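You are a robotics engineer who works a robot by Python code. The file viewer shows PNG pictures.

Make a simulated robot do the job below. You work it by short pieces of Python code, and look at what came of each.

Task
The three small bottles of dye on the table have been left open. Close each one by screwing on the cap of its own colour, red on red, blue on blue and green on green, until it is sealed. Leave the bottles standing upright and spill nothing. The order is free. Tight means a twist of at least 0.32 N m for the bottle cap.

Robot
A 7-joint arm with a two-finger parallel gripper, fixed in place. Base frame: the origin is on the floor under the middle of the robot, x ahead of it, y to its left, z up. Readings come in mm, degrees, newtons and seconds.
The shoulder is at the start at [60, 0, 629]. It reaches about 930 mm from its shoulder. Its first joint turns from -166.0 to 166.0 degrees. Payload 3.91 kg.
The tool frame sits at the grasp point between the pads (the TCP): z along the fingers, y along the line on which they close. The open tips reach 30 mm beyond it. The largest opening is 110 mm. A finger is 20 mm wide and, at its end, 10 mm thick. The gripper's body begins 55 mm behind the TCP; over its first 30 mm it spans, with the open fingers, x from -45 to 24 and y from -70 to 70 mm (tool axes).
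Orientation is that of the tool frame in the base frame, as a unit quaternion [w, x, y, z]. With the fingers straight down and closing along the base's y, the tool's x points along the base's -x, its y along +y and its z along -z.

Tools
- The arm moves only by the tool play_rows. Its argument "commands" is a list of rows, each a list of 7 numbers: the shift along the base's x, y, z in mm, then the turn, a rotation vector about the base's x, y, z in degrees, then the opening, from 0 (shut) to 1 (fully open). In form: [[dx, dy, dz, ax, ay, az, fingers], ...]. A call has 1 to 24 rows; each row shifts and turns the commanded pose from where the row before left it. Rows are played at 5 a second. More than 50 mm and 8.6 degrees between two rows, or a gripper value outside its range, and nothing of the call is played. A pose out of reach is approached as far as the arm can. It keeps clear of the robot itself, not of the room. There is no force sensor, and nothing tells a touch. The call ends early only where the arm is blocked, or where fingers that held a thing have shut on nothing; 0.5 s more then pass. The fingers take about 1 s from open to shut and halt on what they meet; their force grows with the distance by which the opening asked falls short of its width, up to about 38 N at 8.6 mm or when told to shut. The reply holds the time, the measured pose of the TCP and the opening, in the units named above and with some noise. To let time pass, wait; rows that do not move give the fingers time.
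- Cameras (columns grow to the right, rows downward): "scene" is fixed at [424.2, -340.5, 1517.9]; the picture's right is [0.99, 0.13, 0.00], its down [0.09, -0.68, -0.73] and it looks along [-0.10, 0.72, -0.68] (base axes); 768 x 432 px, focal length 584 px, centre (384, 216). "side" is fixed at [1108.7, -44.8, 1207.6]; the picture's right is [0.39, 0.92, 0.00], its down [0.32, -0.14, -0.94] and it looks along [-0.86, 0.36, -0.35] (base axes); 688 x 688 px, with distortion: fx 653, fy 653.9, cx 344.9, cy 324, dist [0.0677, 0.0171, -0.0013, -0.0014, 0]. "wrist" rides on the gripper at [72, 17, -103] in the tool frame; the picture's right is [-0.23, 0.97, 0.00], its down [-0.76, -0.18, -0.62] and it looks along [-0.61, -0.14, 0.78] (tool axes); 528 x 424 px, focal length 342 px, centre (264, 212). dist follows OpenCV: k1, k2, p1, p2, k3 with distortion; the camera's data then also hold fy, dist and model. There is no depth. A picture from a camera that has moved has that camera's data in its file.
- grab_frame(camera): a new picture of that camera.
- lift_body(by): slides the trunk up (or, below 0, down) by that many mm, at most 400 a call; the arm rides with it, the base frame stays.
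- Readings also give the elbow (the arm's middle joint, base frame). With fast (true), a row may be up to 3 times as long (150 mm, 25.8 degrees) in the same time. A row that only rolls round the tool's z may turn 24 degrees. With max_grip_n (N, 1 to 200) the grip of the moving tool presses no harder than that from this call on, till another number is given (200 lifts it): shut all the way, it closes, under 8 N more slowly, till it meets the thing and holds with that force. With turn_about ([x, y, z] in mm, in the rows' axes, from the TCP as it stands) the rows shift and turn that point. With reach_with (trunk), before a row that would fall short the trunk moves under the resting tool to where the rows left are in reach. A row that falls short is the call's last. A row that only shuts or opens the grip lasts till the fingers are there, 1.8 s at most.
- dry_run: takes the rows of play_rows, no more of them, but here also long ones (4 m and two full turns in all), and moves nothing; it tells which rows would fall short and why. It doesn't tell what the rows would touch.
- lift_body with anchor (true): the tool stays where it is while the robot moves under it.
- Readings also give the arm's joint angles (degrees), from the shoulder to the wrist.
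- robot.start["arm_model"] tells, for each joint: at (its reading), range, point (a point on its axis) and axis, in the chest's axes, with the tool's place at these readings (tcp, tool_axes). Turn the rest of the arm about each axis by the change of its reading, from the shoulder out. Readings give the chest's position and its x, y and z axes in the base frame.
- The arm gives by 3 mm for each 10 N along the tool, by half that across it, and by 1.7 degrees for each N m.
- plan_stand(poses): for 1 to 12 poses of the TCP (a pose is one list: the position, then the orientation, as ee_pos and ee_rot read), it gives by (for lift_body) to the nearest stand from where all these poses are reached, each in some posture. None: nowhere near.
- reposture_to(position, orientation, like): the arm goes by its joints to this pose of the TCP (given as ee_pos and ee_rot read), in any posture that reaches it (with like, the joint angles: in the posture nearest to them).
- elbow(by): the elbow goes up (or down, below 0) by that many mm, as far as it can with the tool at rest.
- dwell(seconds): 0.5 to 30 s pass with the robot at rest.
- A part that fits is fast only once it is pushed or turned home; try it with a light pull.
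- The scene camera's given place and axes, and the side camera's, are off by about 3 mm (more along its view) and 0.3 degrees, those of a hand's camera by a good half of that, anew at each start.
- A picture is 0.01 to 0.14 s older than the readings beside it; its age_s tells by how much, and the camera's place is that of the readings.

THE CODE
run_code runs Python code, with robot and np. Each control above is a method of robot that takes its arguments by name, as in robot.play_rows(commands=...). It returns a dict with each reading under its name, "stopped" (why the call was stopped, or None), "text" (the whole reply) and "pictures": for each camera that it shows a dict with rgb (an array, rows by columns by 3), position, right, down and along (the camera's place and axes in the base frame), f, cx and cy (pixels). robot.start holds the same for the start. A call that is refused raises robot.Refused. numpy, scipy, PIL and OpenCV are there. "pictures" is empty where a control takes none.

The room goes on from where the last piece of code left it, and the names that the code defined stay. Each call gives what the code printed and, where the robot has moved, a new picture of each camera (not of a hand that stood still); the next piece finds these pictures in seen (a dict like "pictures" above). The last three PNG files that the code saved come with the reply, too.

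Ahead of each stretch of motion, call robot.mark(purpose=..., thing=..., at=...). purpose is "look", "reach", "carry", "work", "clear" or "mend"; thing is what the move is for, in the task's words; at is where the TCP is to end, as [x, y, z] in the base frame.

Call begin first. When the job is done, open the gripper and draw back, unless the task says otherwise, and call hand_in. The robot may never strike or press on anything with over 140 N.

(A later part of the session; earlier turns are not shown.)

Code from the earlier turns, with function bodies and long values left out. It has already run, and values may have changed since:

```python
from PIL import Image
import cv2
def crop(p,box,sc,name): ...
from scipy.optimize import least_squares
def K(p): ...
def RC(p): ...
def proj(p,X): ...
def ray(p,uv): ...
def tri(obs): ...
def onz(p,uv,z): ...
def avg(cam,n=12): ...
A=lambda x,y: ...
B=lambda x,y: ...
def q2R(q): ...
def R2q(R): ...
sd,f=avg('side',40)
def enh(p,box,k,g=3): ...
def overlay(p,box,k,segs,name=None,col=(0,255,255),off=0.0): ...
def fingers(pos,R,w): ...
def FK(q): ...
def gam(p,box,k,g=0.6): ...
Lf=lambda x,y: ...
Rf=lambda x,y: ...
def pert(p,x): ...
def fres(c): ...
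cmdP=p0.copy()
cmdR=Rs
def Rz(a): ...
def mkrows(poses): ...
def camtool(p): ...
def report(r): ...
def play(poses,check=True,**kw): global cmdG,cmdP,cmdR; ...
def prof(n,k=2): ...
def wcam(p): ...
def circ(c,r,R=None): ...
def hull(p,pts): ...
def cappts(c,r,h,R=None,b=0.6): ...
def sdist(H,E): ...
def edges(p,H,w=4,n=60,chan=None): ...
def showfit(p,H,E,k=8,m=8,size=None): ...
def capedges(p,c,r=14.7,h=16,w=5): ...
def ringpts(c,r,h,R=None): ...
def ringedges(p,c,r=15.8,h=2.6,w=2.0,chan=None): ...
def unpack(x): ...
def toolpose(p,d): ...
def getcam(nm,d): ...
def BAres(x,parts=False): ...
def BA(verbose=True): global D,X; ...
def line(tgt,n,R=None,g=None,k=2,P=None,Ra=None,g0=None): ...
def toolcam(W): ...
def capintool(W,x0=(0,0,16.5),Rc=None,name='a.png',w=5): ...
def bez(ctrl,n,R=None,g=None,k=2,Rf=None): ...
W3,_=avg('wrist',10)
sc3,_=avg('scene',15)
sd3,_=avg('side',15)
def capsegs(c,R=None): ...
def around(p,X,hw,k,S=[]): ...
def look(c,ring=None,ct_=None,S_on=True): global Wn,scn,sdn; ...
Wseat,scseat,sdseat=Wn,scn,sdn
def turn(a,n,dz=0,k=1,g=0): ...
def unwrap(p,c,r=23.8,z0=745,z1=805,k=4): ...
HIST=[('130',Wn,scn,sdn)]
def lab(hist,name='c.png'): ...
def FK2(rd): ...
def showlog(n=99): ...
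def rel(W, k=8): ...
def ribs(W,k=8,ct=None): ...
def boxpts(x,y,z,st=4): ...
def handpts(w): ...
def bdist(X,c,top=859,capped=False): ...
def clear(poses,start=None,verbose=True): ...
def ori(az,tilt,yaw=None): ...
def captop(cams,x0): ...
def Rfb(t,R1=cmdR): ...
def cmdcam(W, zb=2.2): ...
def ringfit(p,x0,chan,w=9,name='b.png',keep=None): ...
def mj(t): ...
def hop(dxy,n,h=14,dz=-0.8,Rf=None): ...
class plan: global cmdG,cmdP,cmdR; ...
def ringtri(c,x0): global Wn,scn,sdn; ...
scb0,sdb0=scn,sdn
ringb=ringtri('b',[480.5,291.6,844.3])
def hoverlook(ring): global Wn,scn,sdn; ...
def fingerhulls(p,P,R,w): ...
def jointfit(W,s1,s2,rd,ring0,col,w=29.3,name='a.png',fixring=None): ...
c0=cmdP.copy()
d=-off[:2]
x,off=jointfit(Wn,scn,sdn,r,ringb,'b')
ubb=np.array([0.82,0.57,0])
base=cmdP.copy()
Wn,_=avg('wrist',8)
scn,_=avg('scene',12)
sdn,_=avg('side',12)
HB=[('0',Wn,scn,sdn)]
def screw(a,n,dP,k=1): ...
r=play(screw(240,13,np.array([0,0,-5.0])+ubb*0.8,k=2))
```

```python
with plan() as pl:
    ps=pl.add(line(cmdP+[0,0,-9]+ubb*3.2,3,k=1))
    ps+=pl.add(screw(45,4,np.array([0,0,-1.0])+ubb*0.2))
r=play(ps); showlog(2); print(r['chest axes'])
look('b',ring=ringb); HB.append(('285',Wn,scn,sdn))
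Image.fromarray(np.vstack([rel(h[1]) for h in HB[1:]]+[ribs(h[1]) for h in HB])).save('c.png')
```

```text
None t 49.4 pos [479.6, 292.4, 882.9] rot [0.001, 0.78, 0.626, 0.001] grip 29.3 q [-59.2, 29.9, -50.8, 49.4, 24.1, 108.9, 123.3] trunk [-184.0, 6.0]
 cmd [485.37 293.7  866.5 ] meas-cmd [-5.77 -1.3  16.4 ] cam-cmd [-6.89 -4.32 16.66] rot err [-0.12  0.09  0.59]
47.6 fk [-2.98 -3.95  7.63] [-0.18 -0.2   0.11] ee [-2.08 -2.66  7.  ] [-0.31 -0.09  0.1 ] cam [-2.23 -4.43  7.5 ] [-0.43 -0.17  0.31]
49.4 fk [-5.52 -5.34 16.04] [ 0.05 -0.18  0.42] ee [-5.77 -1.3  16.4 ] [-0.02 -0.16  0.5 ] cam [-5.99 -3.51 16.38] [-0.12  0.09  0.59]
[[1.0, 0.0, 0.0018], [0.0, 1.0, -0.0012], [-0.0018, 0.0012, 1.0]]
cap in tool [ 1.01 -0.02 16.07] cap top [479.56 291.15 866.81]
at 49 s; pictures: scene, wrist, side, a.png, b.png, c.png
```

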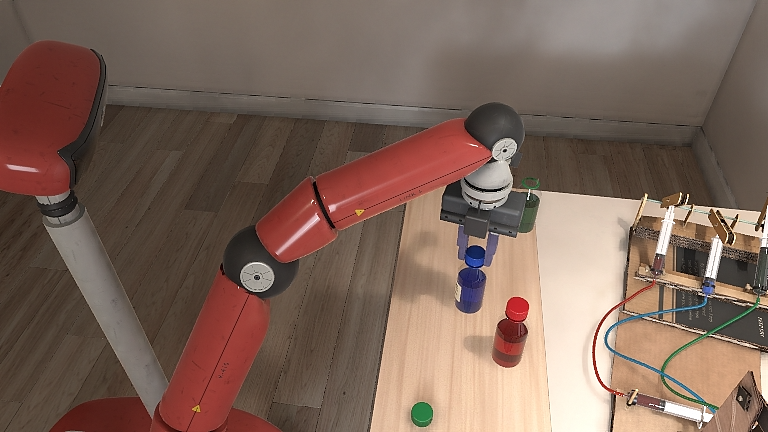

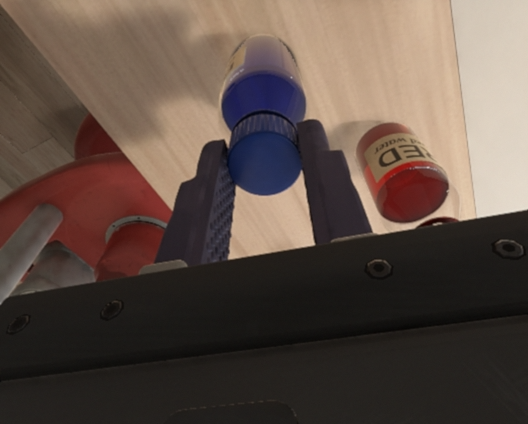

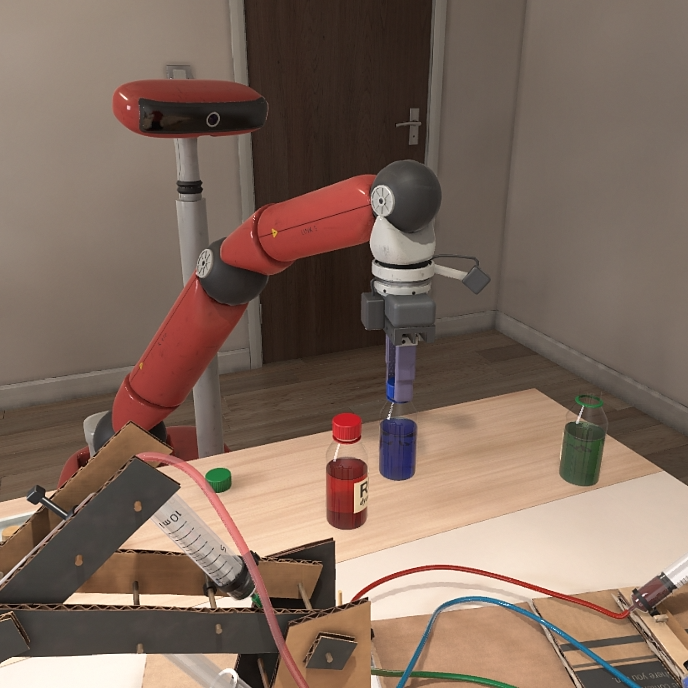

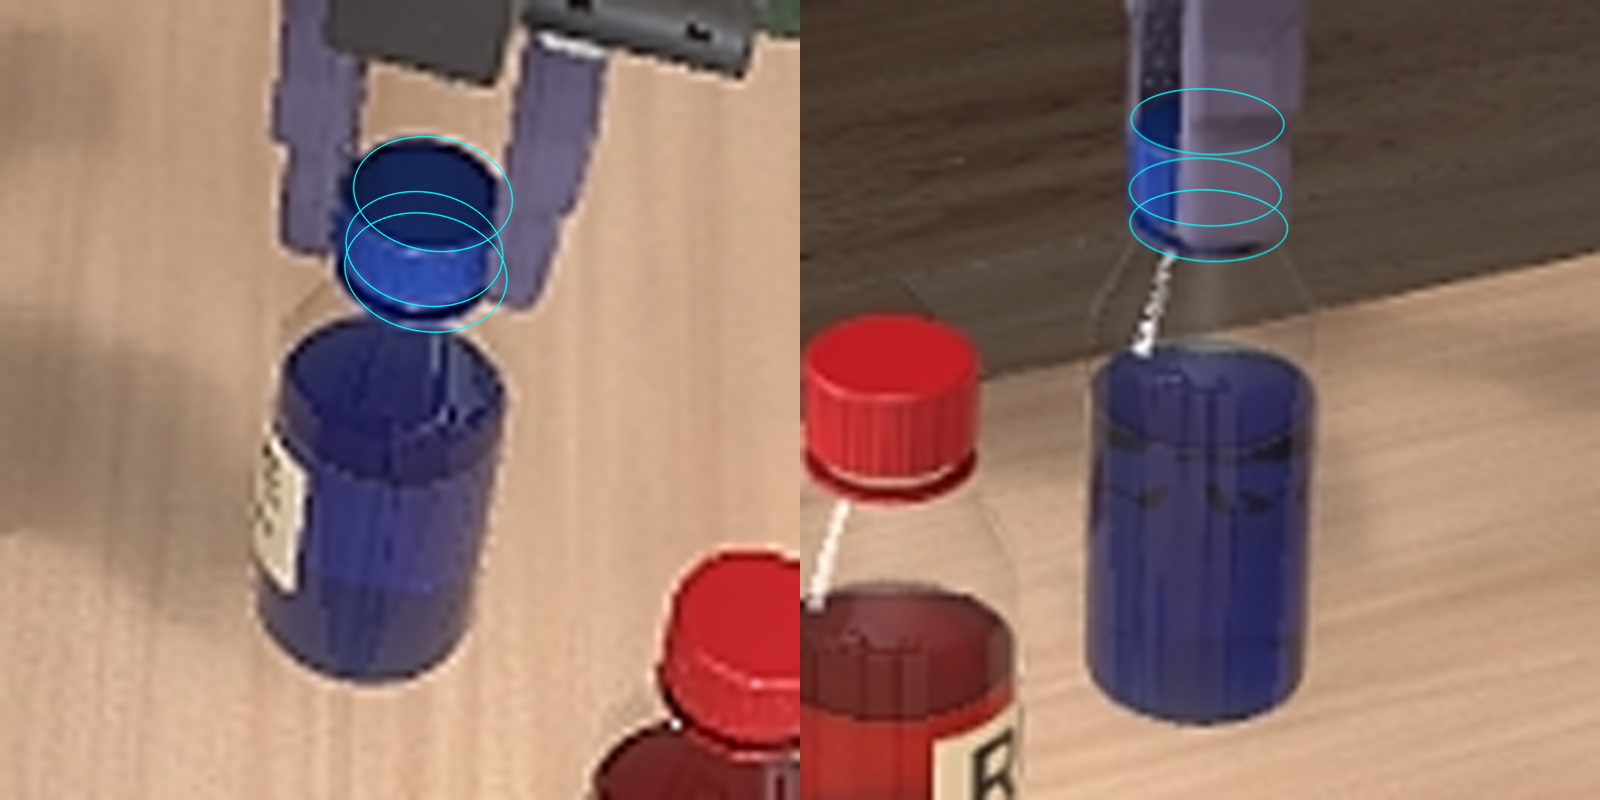

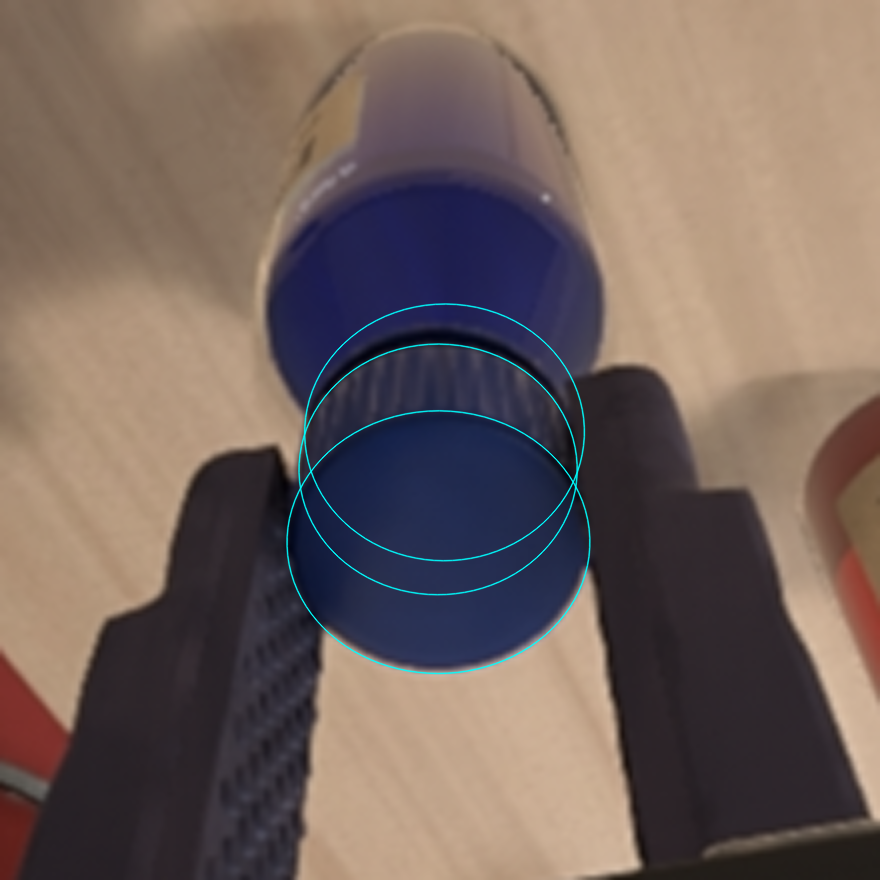

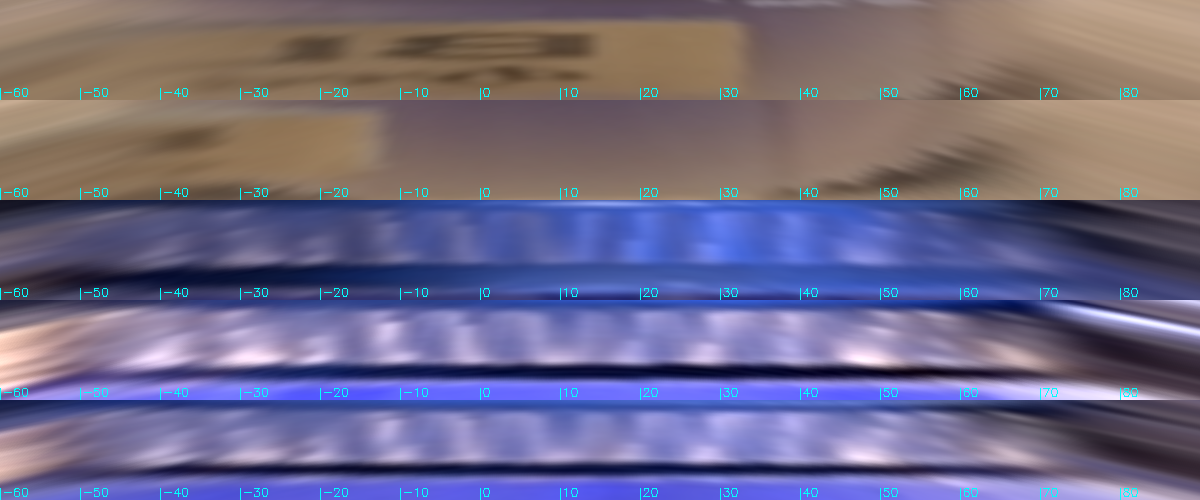

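```python
r=play(screw(12,3,np.array([0,0,-1.5])+ubb*0.5)); showlog(3); print(r['chest axes'])
look('b',ring=ringb); HB.append(('297',Wn,scn,sdn))
Image.fromarray(np.vstack([rel(h[1]) for h in HB[1:]]+[ribs(h[1]) for h in HB[1:]])).save('c.png')
```

```text
None t 50.5 pos [480.0, 292.5, 882.7] rot [0.0, 0.842, 0.54, 0.002] grip 29.3 q [-60.0, 30.3, -52.8, 49.5, 25.3, 109.0, 134.8] trunk [-184.0, 6.0]
 cmd [485.78 293.99 865.  ] meas-cmd [-5.78 -1.49 17.7 ] cam-cmd [-8.17 -3.82 17.18] rot err [ 0.17 -0.13  0.51]
47.6 fk [-2.98 -3.95  7.63] [-0.18 -0.2   0.11] ee [-2.08 -2.66  7.  ] [-0.31 -0.09  0.1 ] cam [-2.23 -4.43  7.5 ] [-0.43 -0.17  0.31]
49.4 fk [-5.52 -5.34 16.04] [ 0.05 -0.18  0.42] ee [-5.77 -1.3  16.4 ] [-0.02 -0.16  0.5 ] cam [-5.99 -3.51 16.38] [-0.12  0.09  0.59]
50.5 fk [-6.11 -5.33 17.73] [ 0.21 -0.27  0.34] ee [-5.78 -1.49 17.7 ] [ 0.12 -0.19  0.35] cam [-7.11 -3.22 16.9 ] [ 0.17 -0.13  0.51]
[[1.0, 0.0001, 0.002], [-0.0001, 1.0, -0.0011], [-0.002, 0.0011, 1.0]]
cap in tool [ 0.98 -0.04 16.  ] cap top [479.07 291.72 865.9 ]
at 50 s; pictures: scene, wrist, side, a.png, b.png, c.png
```

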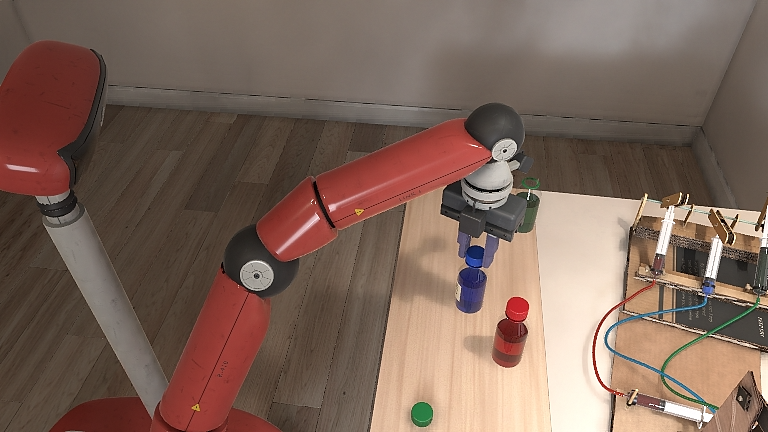

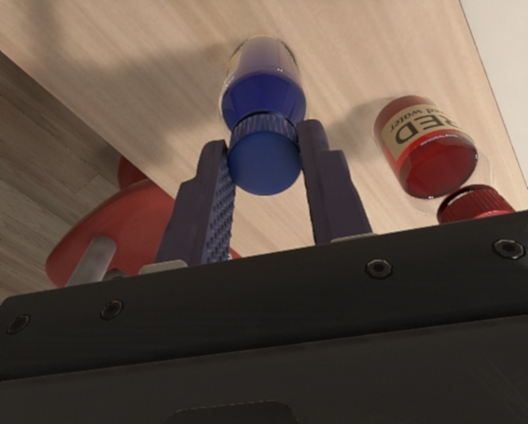

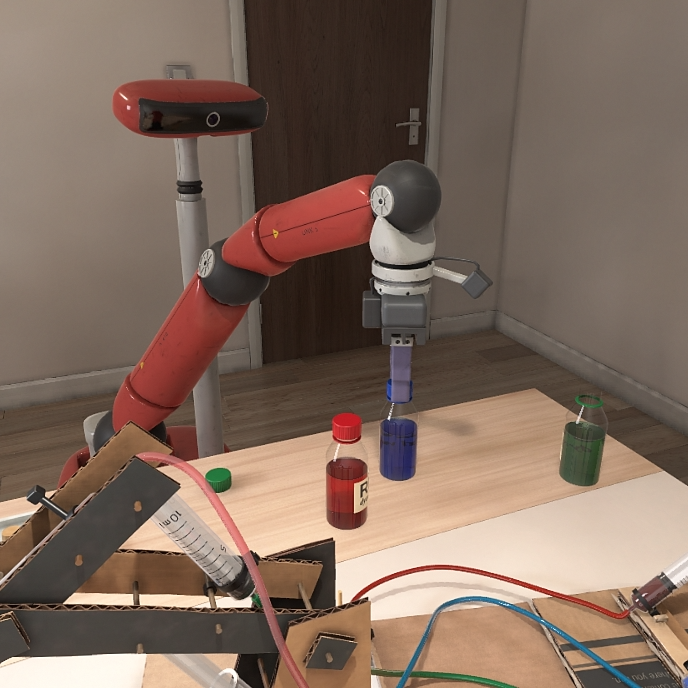

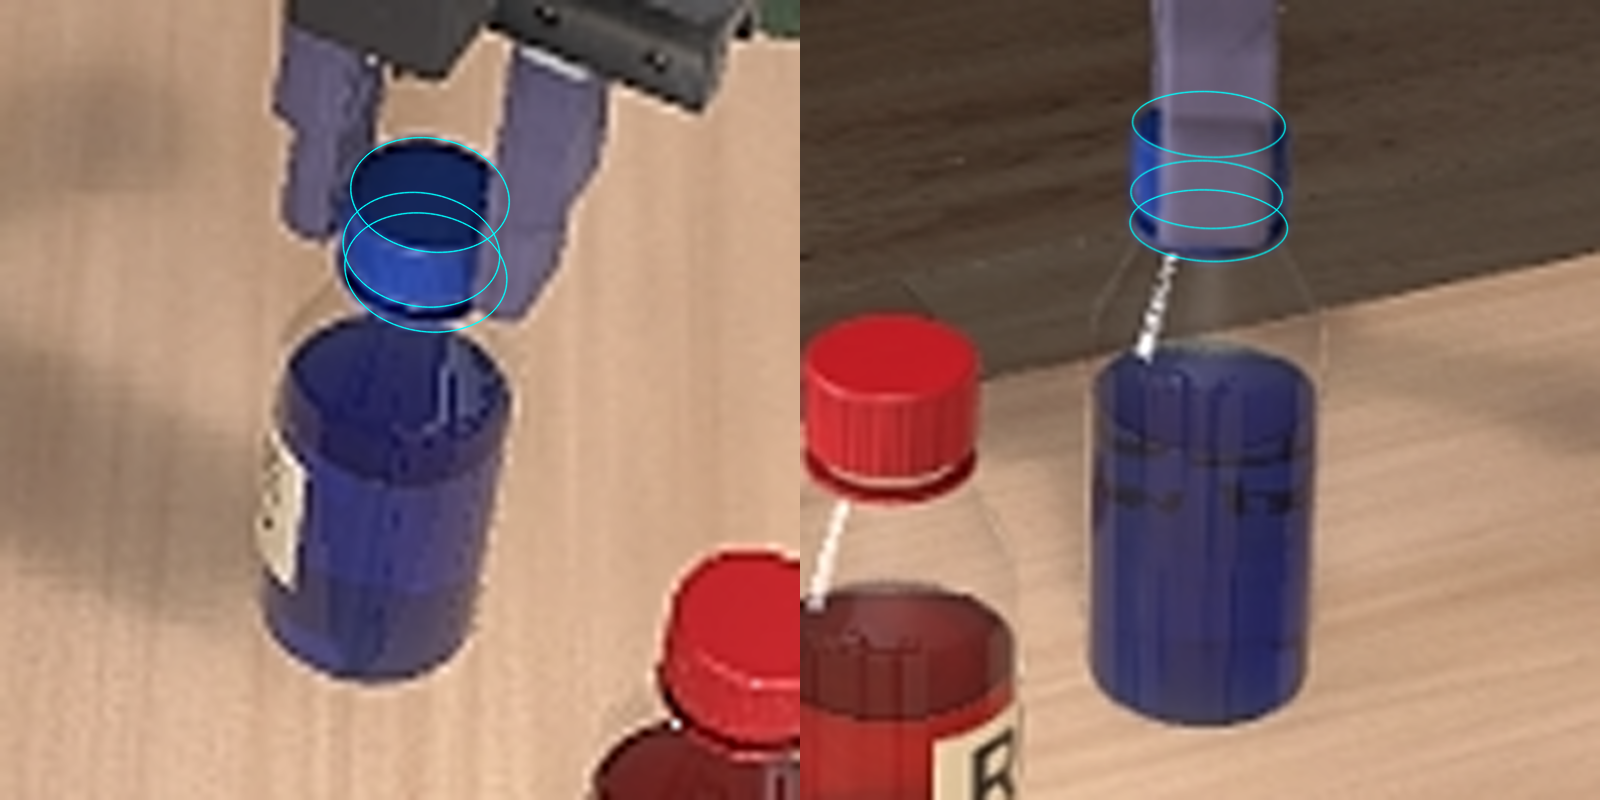

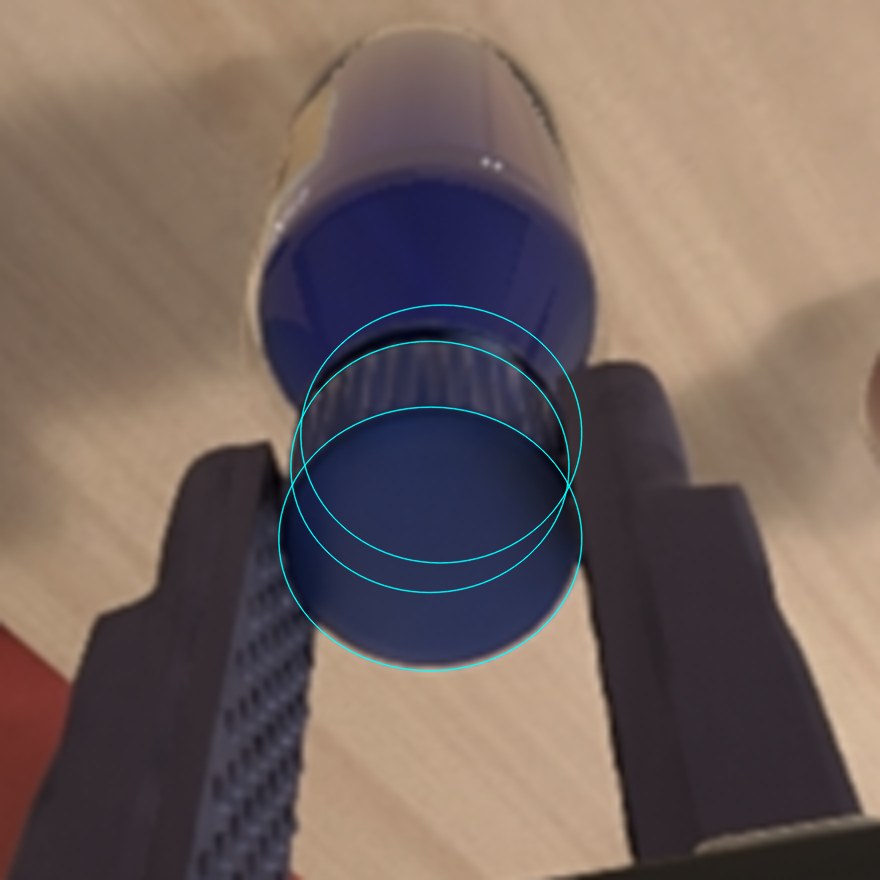

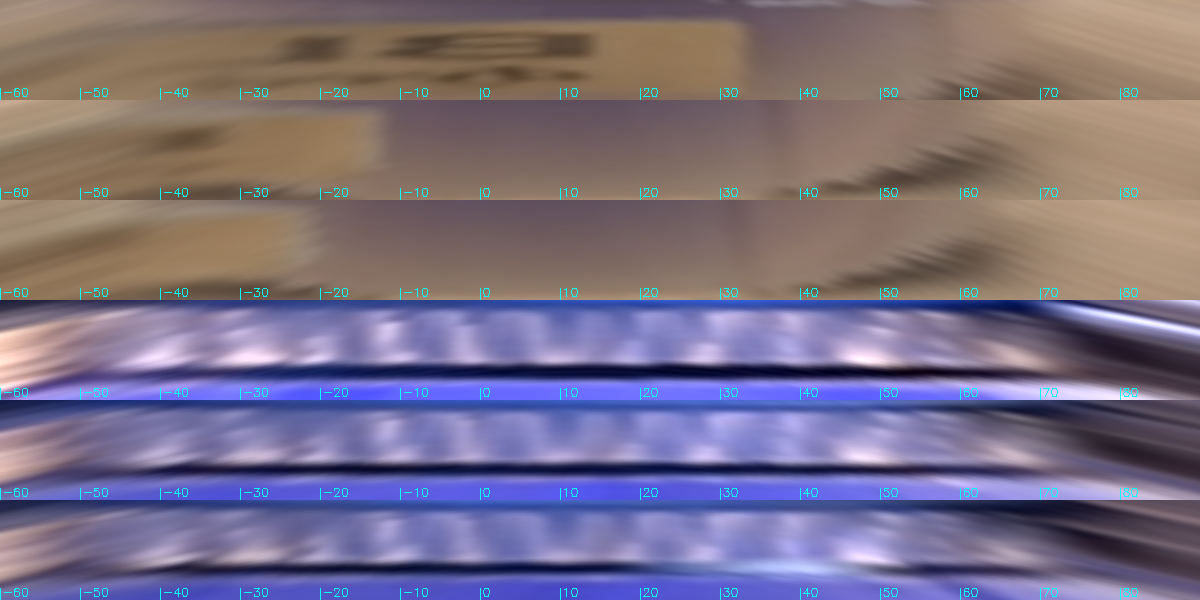

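```python
with plan() as pl:
    ps=pl.add(line(cmdP+[0,0,-6.3]+ubb*1.8,3,k=1))
    ps+=pl.add(screw(20,5,np.array([0,0,-0.2])))
r=play(ps); showlog(3); print(r['chest axes'])
look('b',ring=np.array([478.5,293,844.3])); HB.append(('317',Wn,scn,sdn))
Image.fromarray(np.vstack([rel(h[1]) for h in HB[1:]]+[ribs(h[1]) for h in HB[1:]])).save('c.png')
```

```text
None t 52.5 pos [480.2, 292.0, 881.2] rot [-0.003, 0.922, 0.388, 0.007] grip 29.3 q [-62.2, 31.9, -59.0, 49.8, 29.3, 109.2, 152.5] trunk [-184.0, 6.0]
 cmd [487.26 295.01 858.5 ] meas-cmd [-7.06 -3.01 22.7 ] cam-cmd [-9.81 -3.31 22.45] rot err [ 0.7  -0.47  0.77]
49.4 fk [-5.52 -5.34 16.04] [ 0.05 -0.18  0.42] ee [-5.77 -1.3  16.4 ] [-0.02 -0.16  0.5 ] cam [-5.99 -3.51 16.38] [-0.12  0.09  0.59]
50.5 fk [-6.11 -5.33 17.73] [ 0.21 -0.27  0.34] ee [-5.78 -1.49 17.7 ] [ 0.12 -0.19  0.35] cam [-7.11 -3.22 16.9 ] [ 0.17 -0.13  0.51]
52.5 fk [-6.46 -4.48 23.6 ] [ 0.72 -0.7   0.74] ee [-7.06 -3.01 22.7 ] [ 0.62 -0.61  0.65] cam [-8.61 -3.1  22.19] [ 0.7  -0.47  0.77]
[[1.0, 0.0001, 0.0031], [-0.0001, 1.0, -0.0007], [-0.0031, 0.0007, 1.0]]
cap in tool [ 0.77 -0.05 15.97] cap top [479.28 292.7  864.73]
at 52 s; pictures: scene, wrist, side, a.png, b.png, c.png
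```

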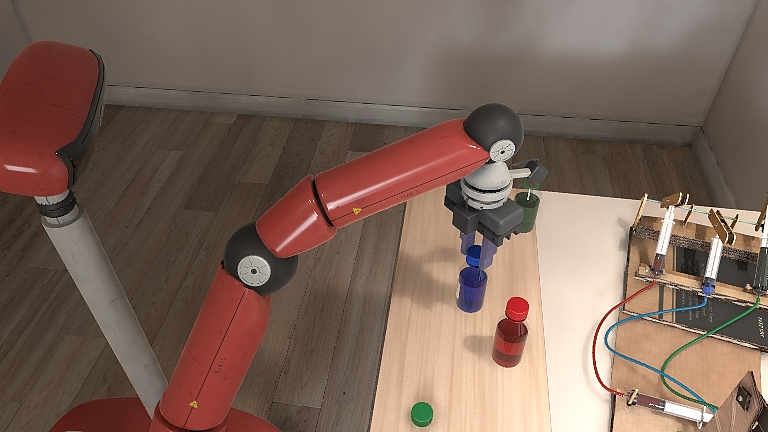

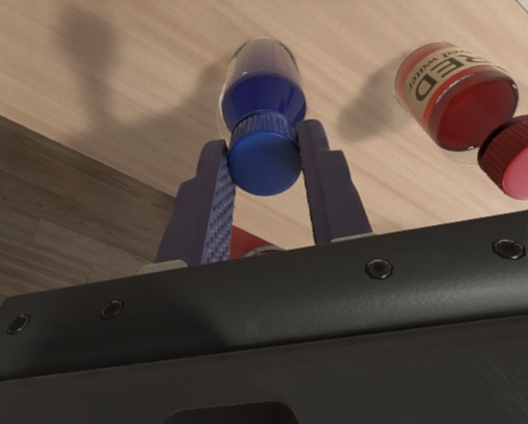

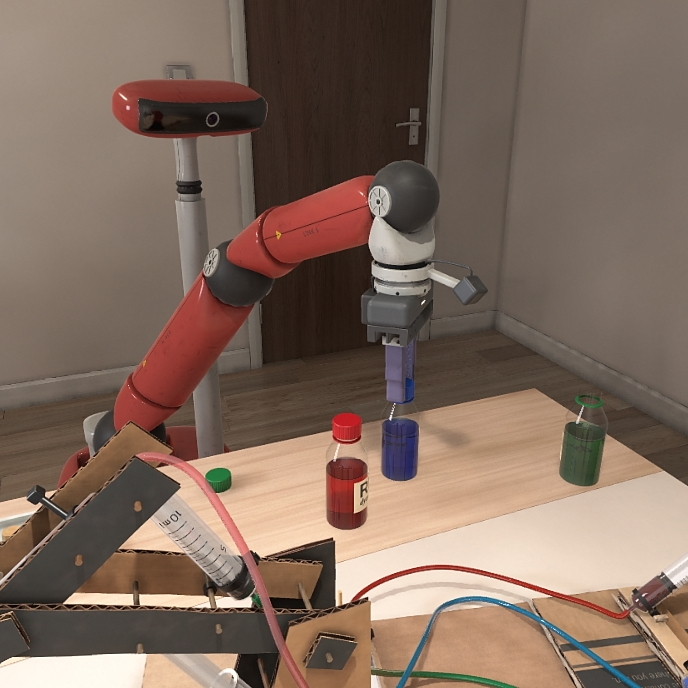

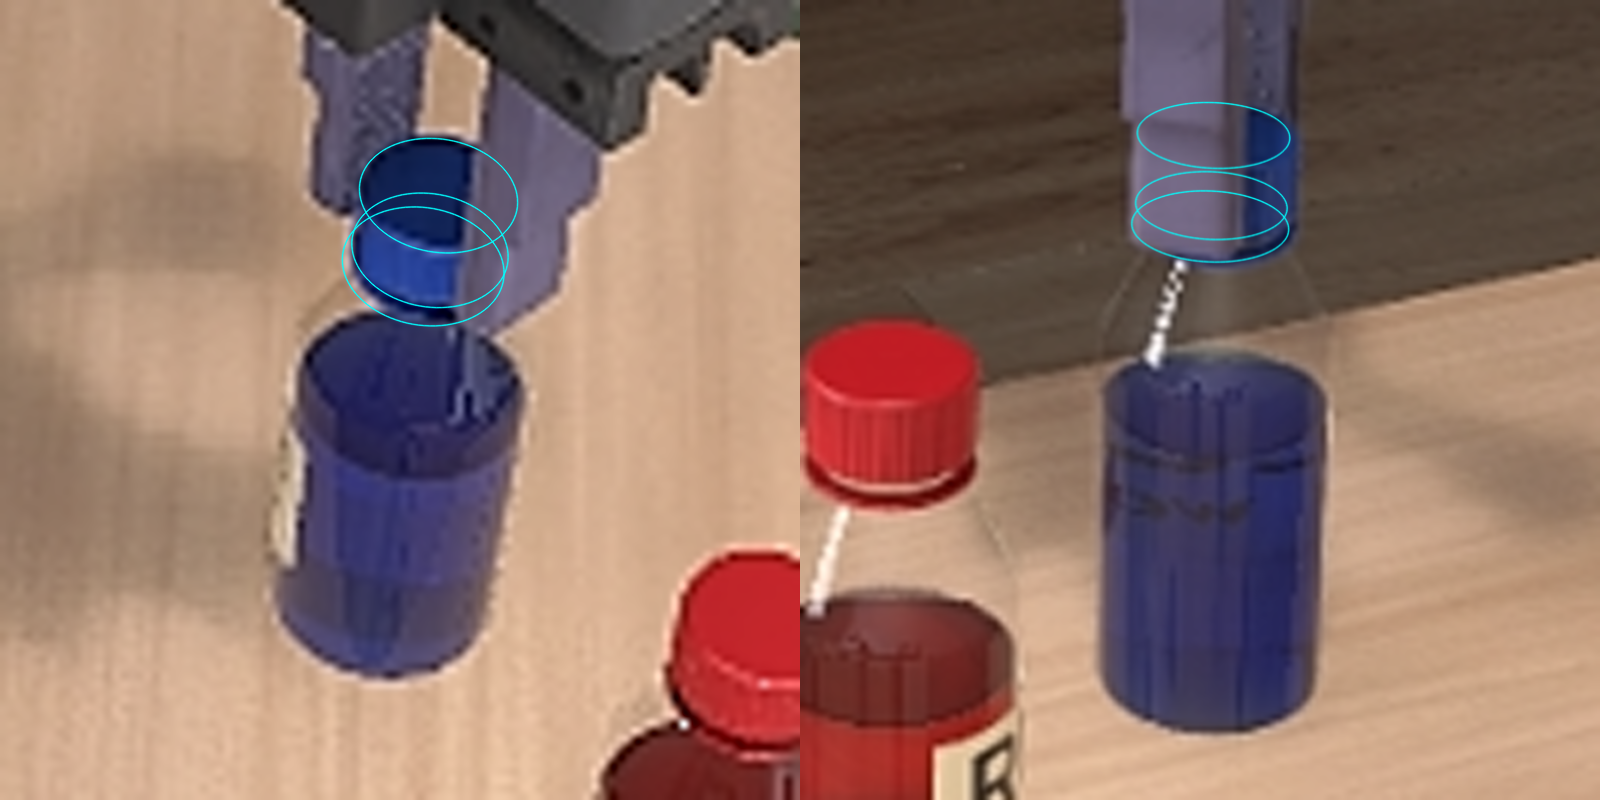

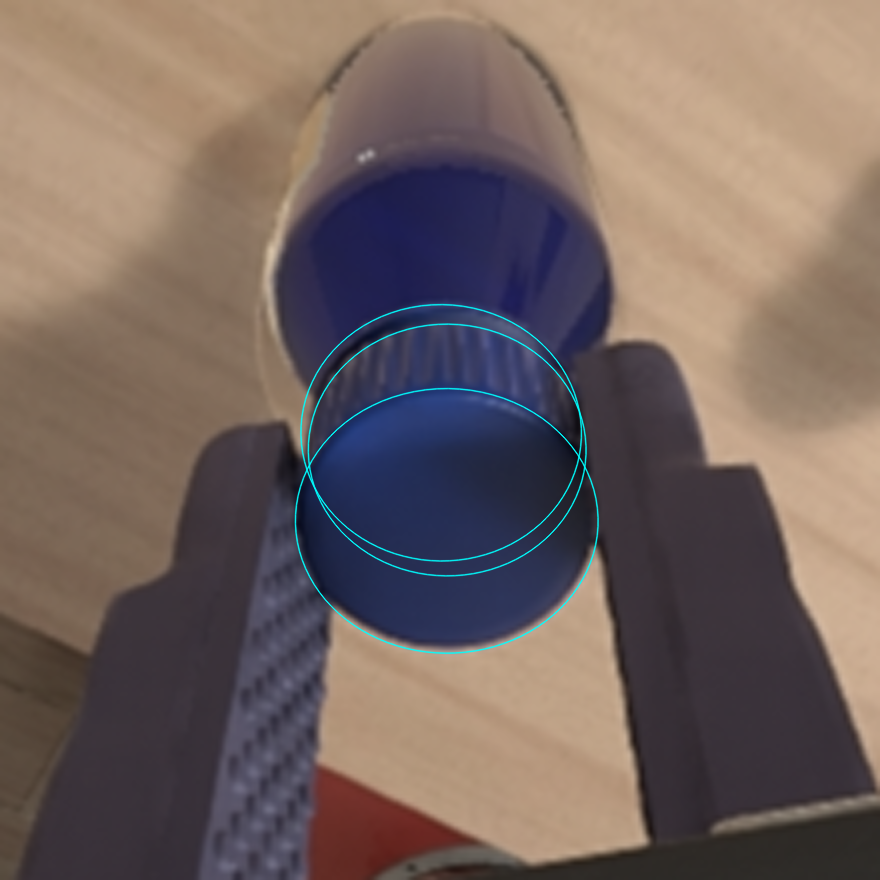

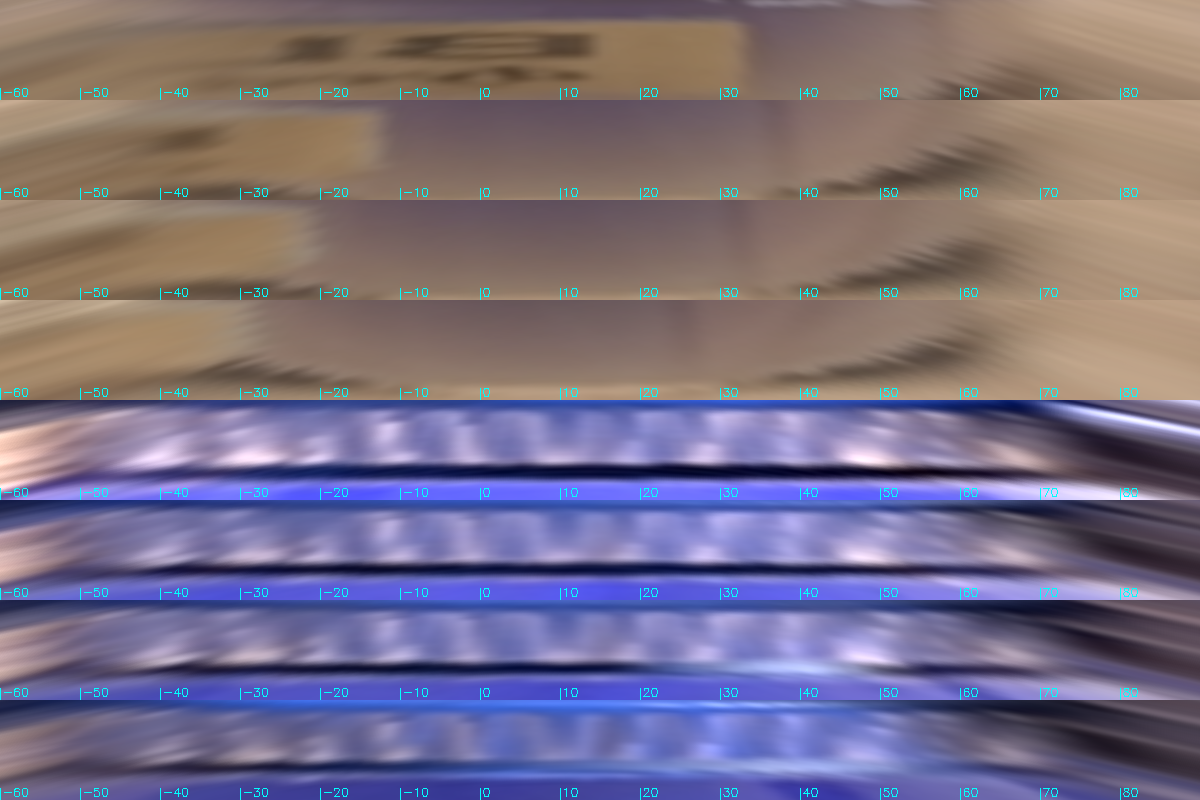

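```python
def liqpts(b,t,r=22.4):
    return np.vstack([circ([b[0],b[1],742.5],r),circ([t[0],t[1],805.5],r)])
def botfit(s1,s2,x0,name=None):
    cams=[pert(s1,D['sc']),pert(s2,D['sd'])]; x=np.r_[x0[:2],x0[:2],22.4]
    for w in (3,1.5,1.2):
        Es=[edges(p,hull(p,liqpts(x[:2],x[2:4],x[4])),w,n=120) for p in cams]
        x=least_squares(lambda x:np.concatenate([sdist(hull(p,liqpts(x[:2],x[2:4],x[4])),E) for p,E in zip(cams,Es)]),x,loss='cauchy',f_scale=0.25).x
    if name: Image.fromarray(np.hstack([showfit(p,hull(p,liqpts(x[:2],x[2:4],x[4])),E,size=600) for p,E in zip(cams,Es)])).save(name)
    return x
rows=[]
def tag(a,t): cv2.putText(a,t,(2,110),0,0.6,(255,255,0),1); return a
for nm,W,s1,s2 in [('pre',None,scb0,sdb0)]+HB:
    x=botfit(s1,s2,np.array([479.5,292.5]),'a.png'); print('blue',nm,x)
    c=x[:2]*0.35+x[2:4]*0.65
    rows.append(tag(unwrap(pert(s1,D['sc']),c,23.6),nm+' sc'))
for nm,W,s1,s2 in [('pre',W3,sc3,sd3),('0',Wseat,scseat,sdseat)]+HIST+[('end',Wn,scn,sdn)]:
    x=botfit(s1,s2,np.array([540.5,196.5])); print('red',nm,x)
c=x[:2]*0.35+x[2:4]*0.65
rows.append(tag(unwrap(pert(sdn,D['sd']),c,23.6),'red sd'))
rows.append(tag(unwrap(getcam(Wn,D),c,23.6),'red wr'))
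rows.append(tag(unwrap(getcam(HB[2][1],D),c,23.6),'red wr'))
Image.fromarray(np.vstack(rows)).save('b.png')
Image.fromarray(np.hstack([overlay(q,(345,450,375,530),10,[]) for q in (sd,sd3,sdseat,HIST[0][3],HIST[1][3])])).save('c.png')
```

```text
blue pre [481.84 290.75 480.92 291.64  22.46]
blue 0 [483.15 290.65 481.27 291.58  22.45]
blue 240 [478.73 292.15 478.56 291.88  22.58]
blue 285 [478.77 292.25 478.24 292.94  22.61]
blue 297 [479.67 292.71 478.97 293.01  22.59]
blue 317 [481.1  294.19 480.18 294.72  22.48]
red pre [542.73 195.72 542.   196.74  22.53]
red 0 [542.11 195.52 541.16 196.08  22.61]
red 130 [541.27 194.47 540.58 195.21  22.74]
red 240 [540.99 194.47 540.36 195.01  22.68]
red 300 [539.04 194.5  538.12 195.13  22.59]
red 315 [539.21 196.1  538.54 196.77  22.59]
red 326 [539.91 197.17 539.67 197.7   22.58]
red end [540.07 197.5  539.21 197.89  22.67]
at 52 s; pictures: a.png, b.png, c.png
```

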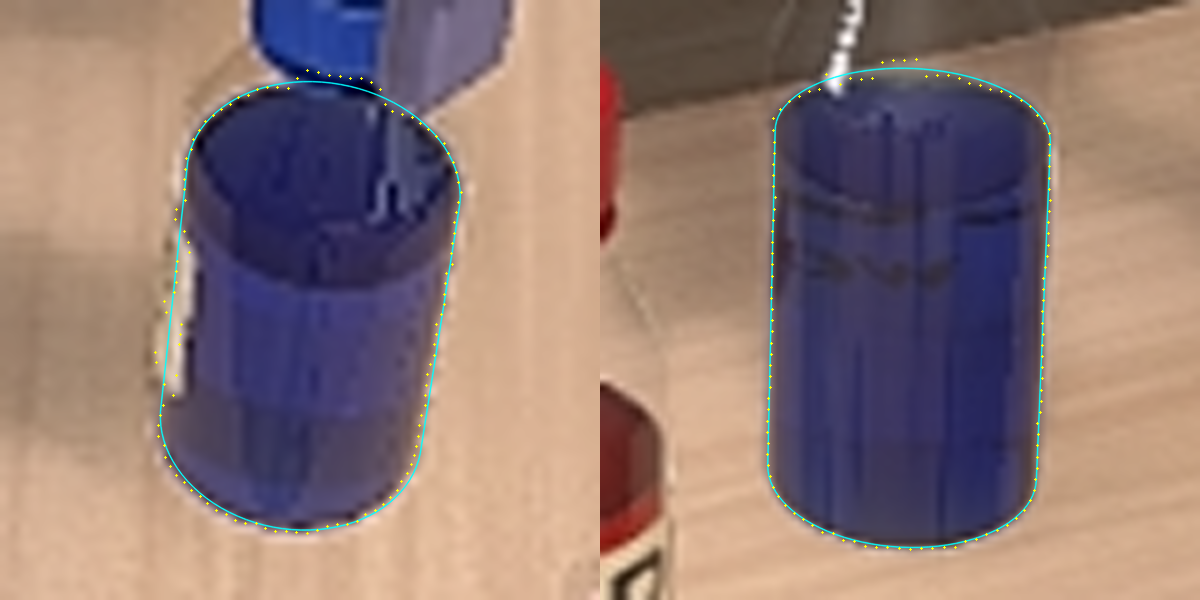

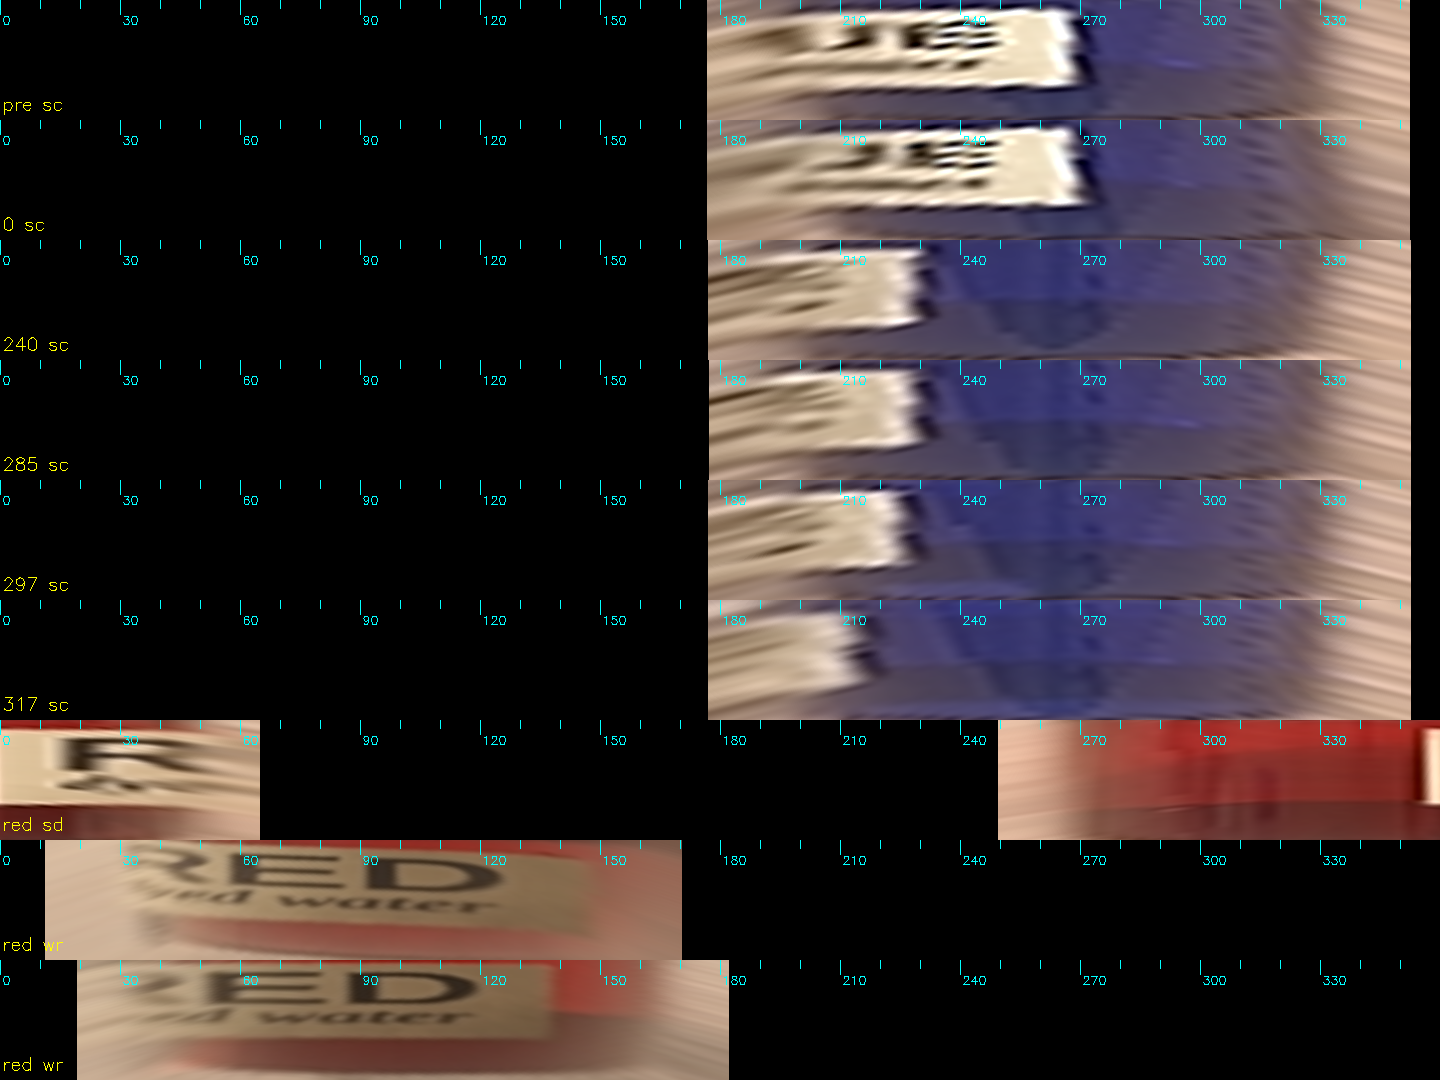

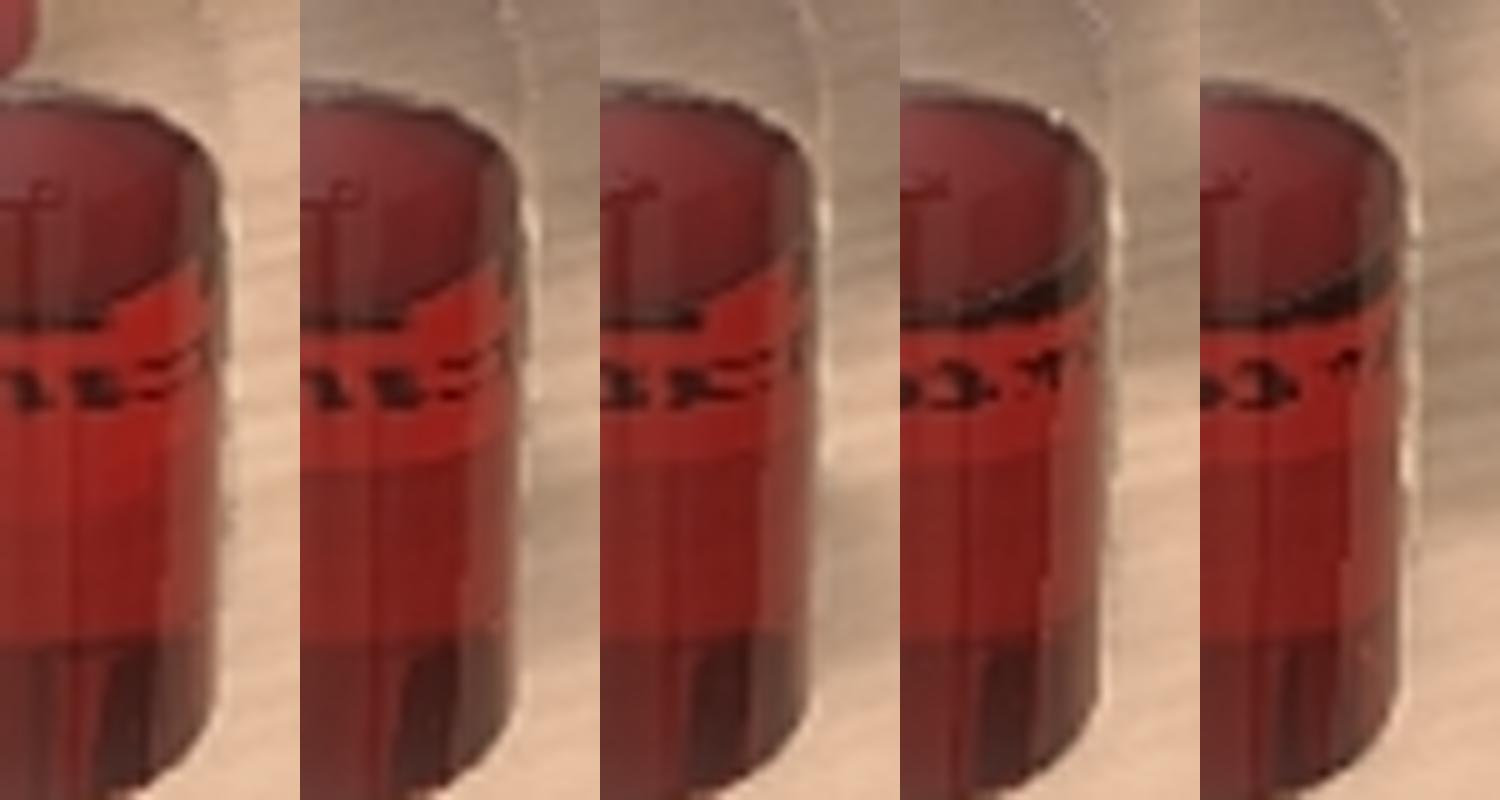

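```python
with plan() as pl:
    ps=pl.add(line(cmdP+[0,0,-4.0]+ubb*0.8,2,k=0))
    ps+=pl.add(screw(10,3,np.array([0,0,-0.2])))
r=play(ps); showlog(3); print(r['chest axes'])
look('b',ring=np.array([480,294.5,844.3])); HB.append(('327',Wn,scn,sdn))
Image.fromarray(np.vstack([rel(h[1]) for h in HB[2:]]+[ribs(h[1]) for h in HB[2:]])).save('c.png')
print(botfit(scn,sdn,np.array([480,294.5])))
```

```text
None t 53.7 pos [481.8, 292.0, 880.1] rot [-0.003, 0.951, 0.308, 0.007] grip 29.4 q [-62.7, 32.6, -60.6, 50.0, 30.3, 109.2, 161.7] trunk [-184.0, 6.0]
 cmd [487.91 295.47 854.3 ] meas-cmd [-6.11 -3.47 25.8 ] cam-cmd [-9.01 -3.45 24.63] rot err [ 0.55 -0.54  1.01]
50.5 fk [-6.11 -5.33 17.73] [ 0.21 -0.27  0.34] ee [-5.78 -1.49 17.7 ] [ 0.12 -0.19  0.35] cam [-7.11 -3.22 16.9 ] [ 0.17 -0.13  0.51]
52.5 fk [-6.46 -4.48 23.6 ] [ 0.72 -0.7   0.74] ee [-7.06 -3.01 22.7 ] [ 0.62 -0.61  0.65] cam [-8.61 -3.1  22.19] [ 0.7  -0.47  0.77]
53.7 fk [-6.27 -4.24 25.41] [ 0.59 -0.71  0.94] ee [-6.11 -3.47 25.8 ] [ 0.57 -0.66  0.89] cam [-7.79 -3.45 24.36] [ 0.55 -0.54  1.01]
[[1.0, 0.0001, 0.0038], [-0.0001, 1.0, -0.0005], [-0.0038, 0.0005, 1.0]]
cap in tool [ 0.69 -0.   14.4 ] cap top [480.81 292.57 864.27]
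[482.02 294.2  480.91 294.59  22.49]
at 54 s; pictures: scene, wrist, side, a.png, b.png, c.png
```

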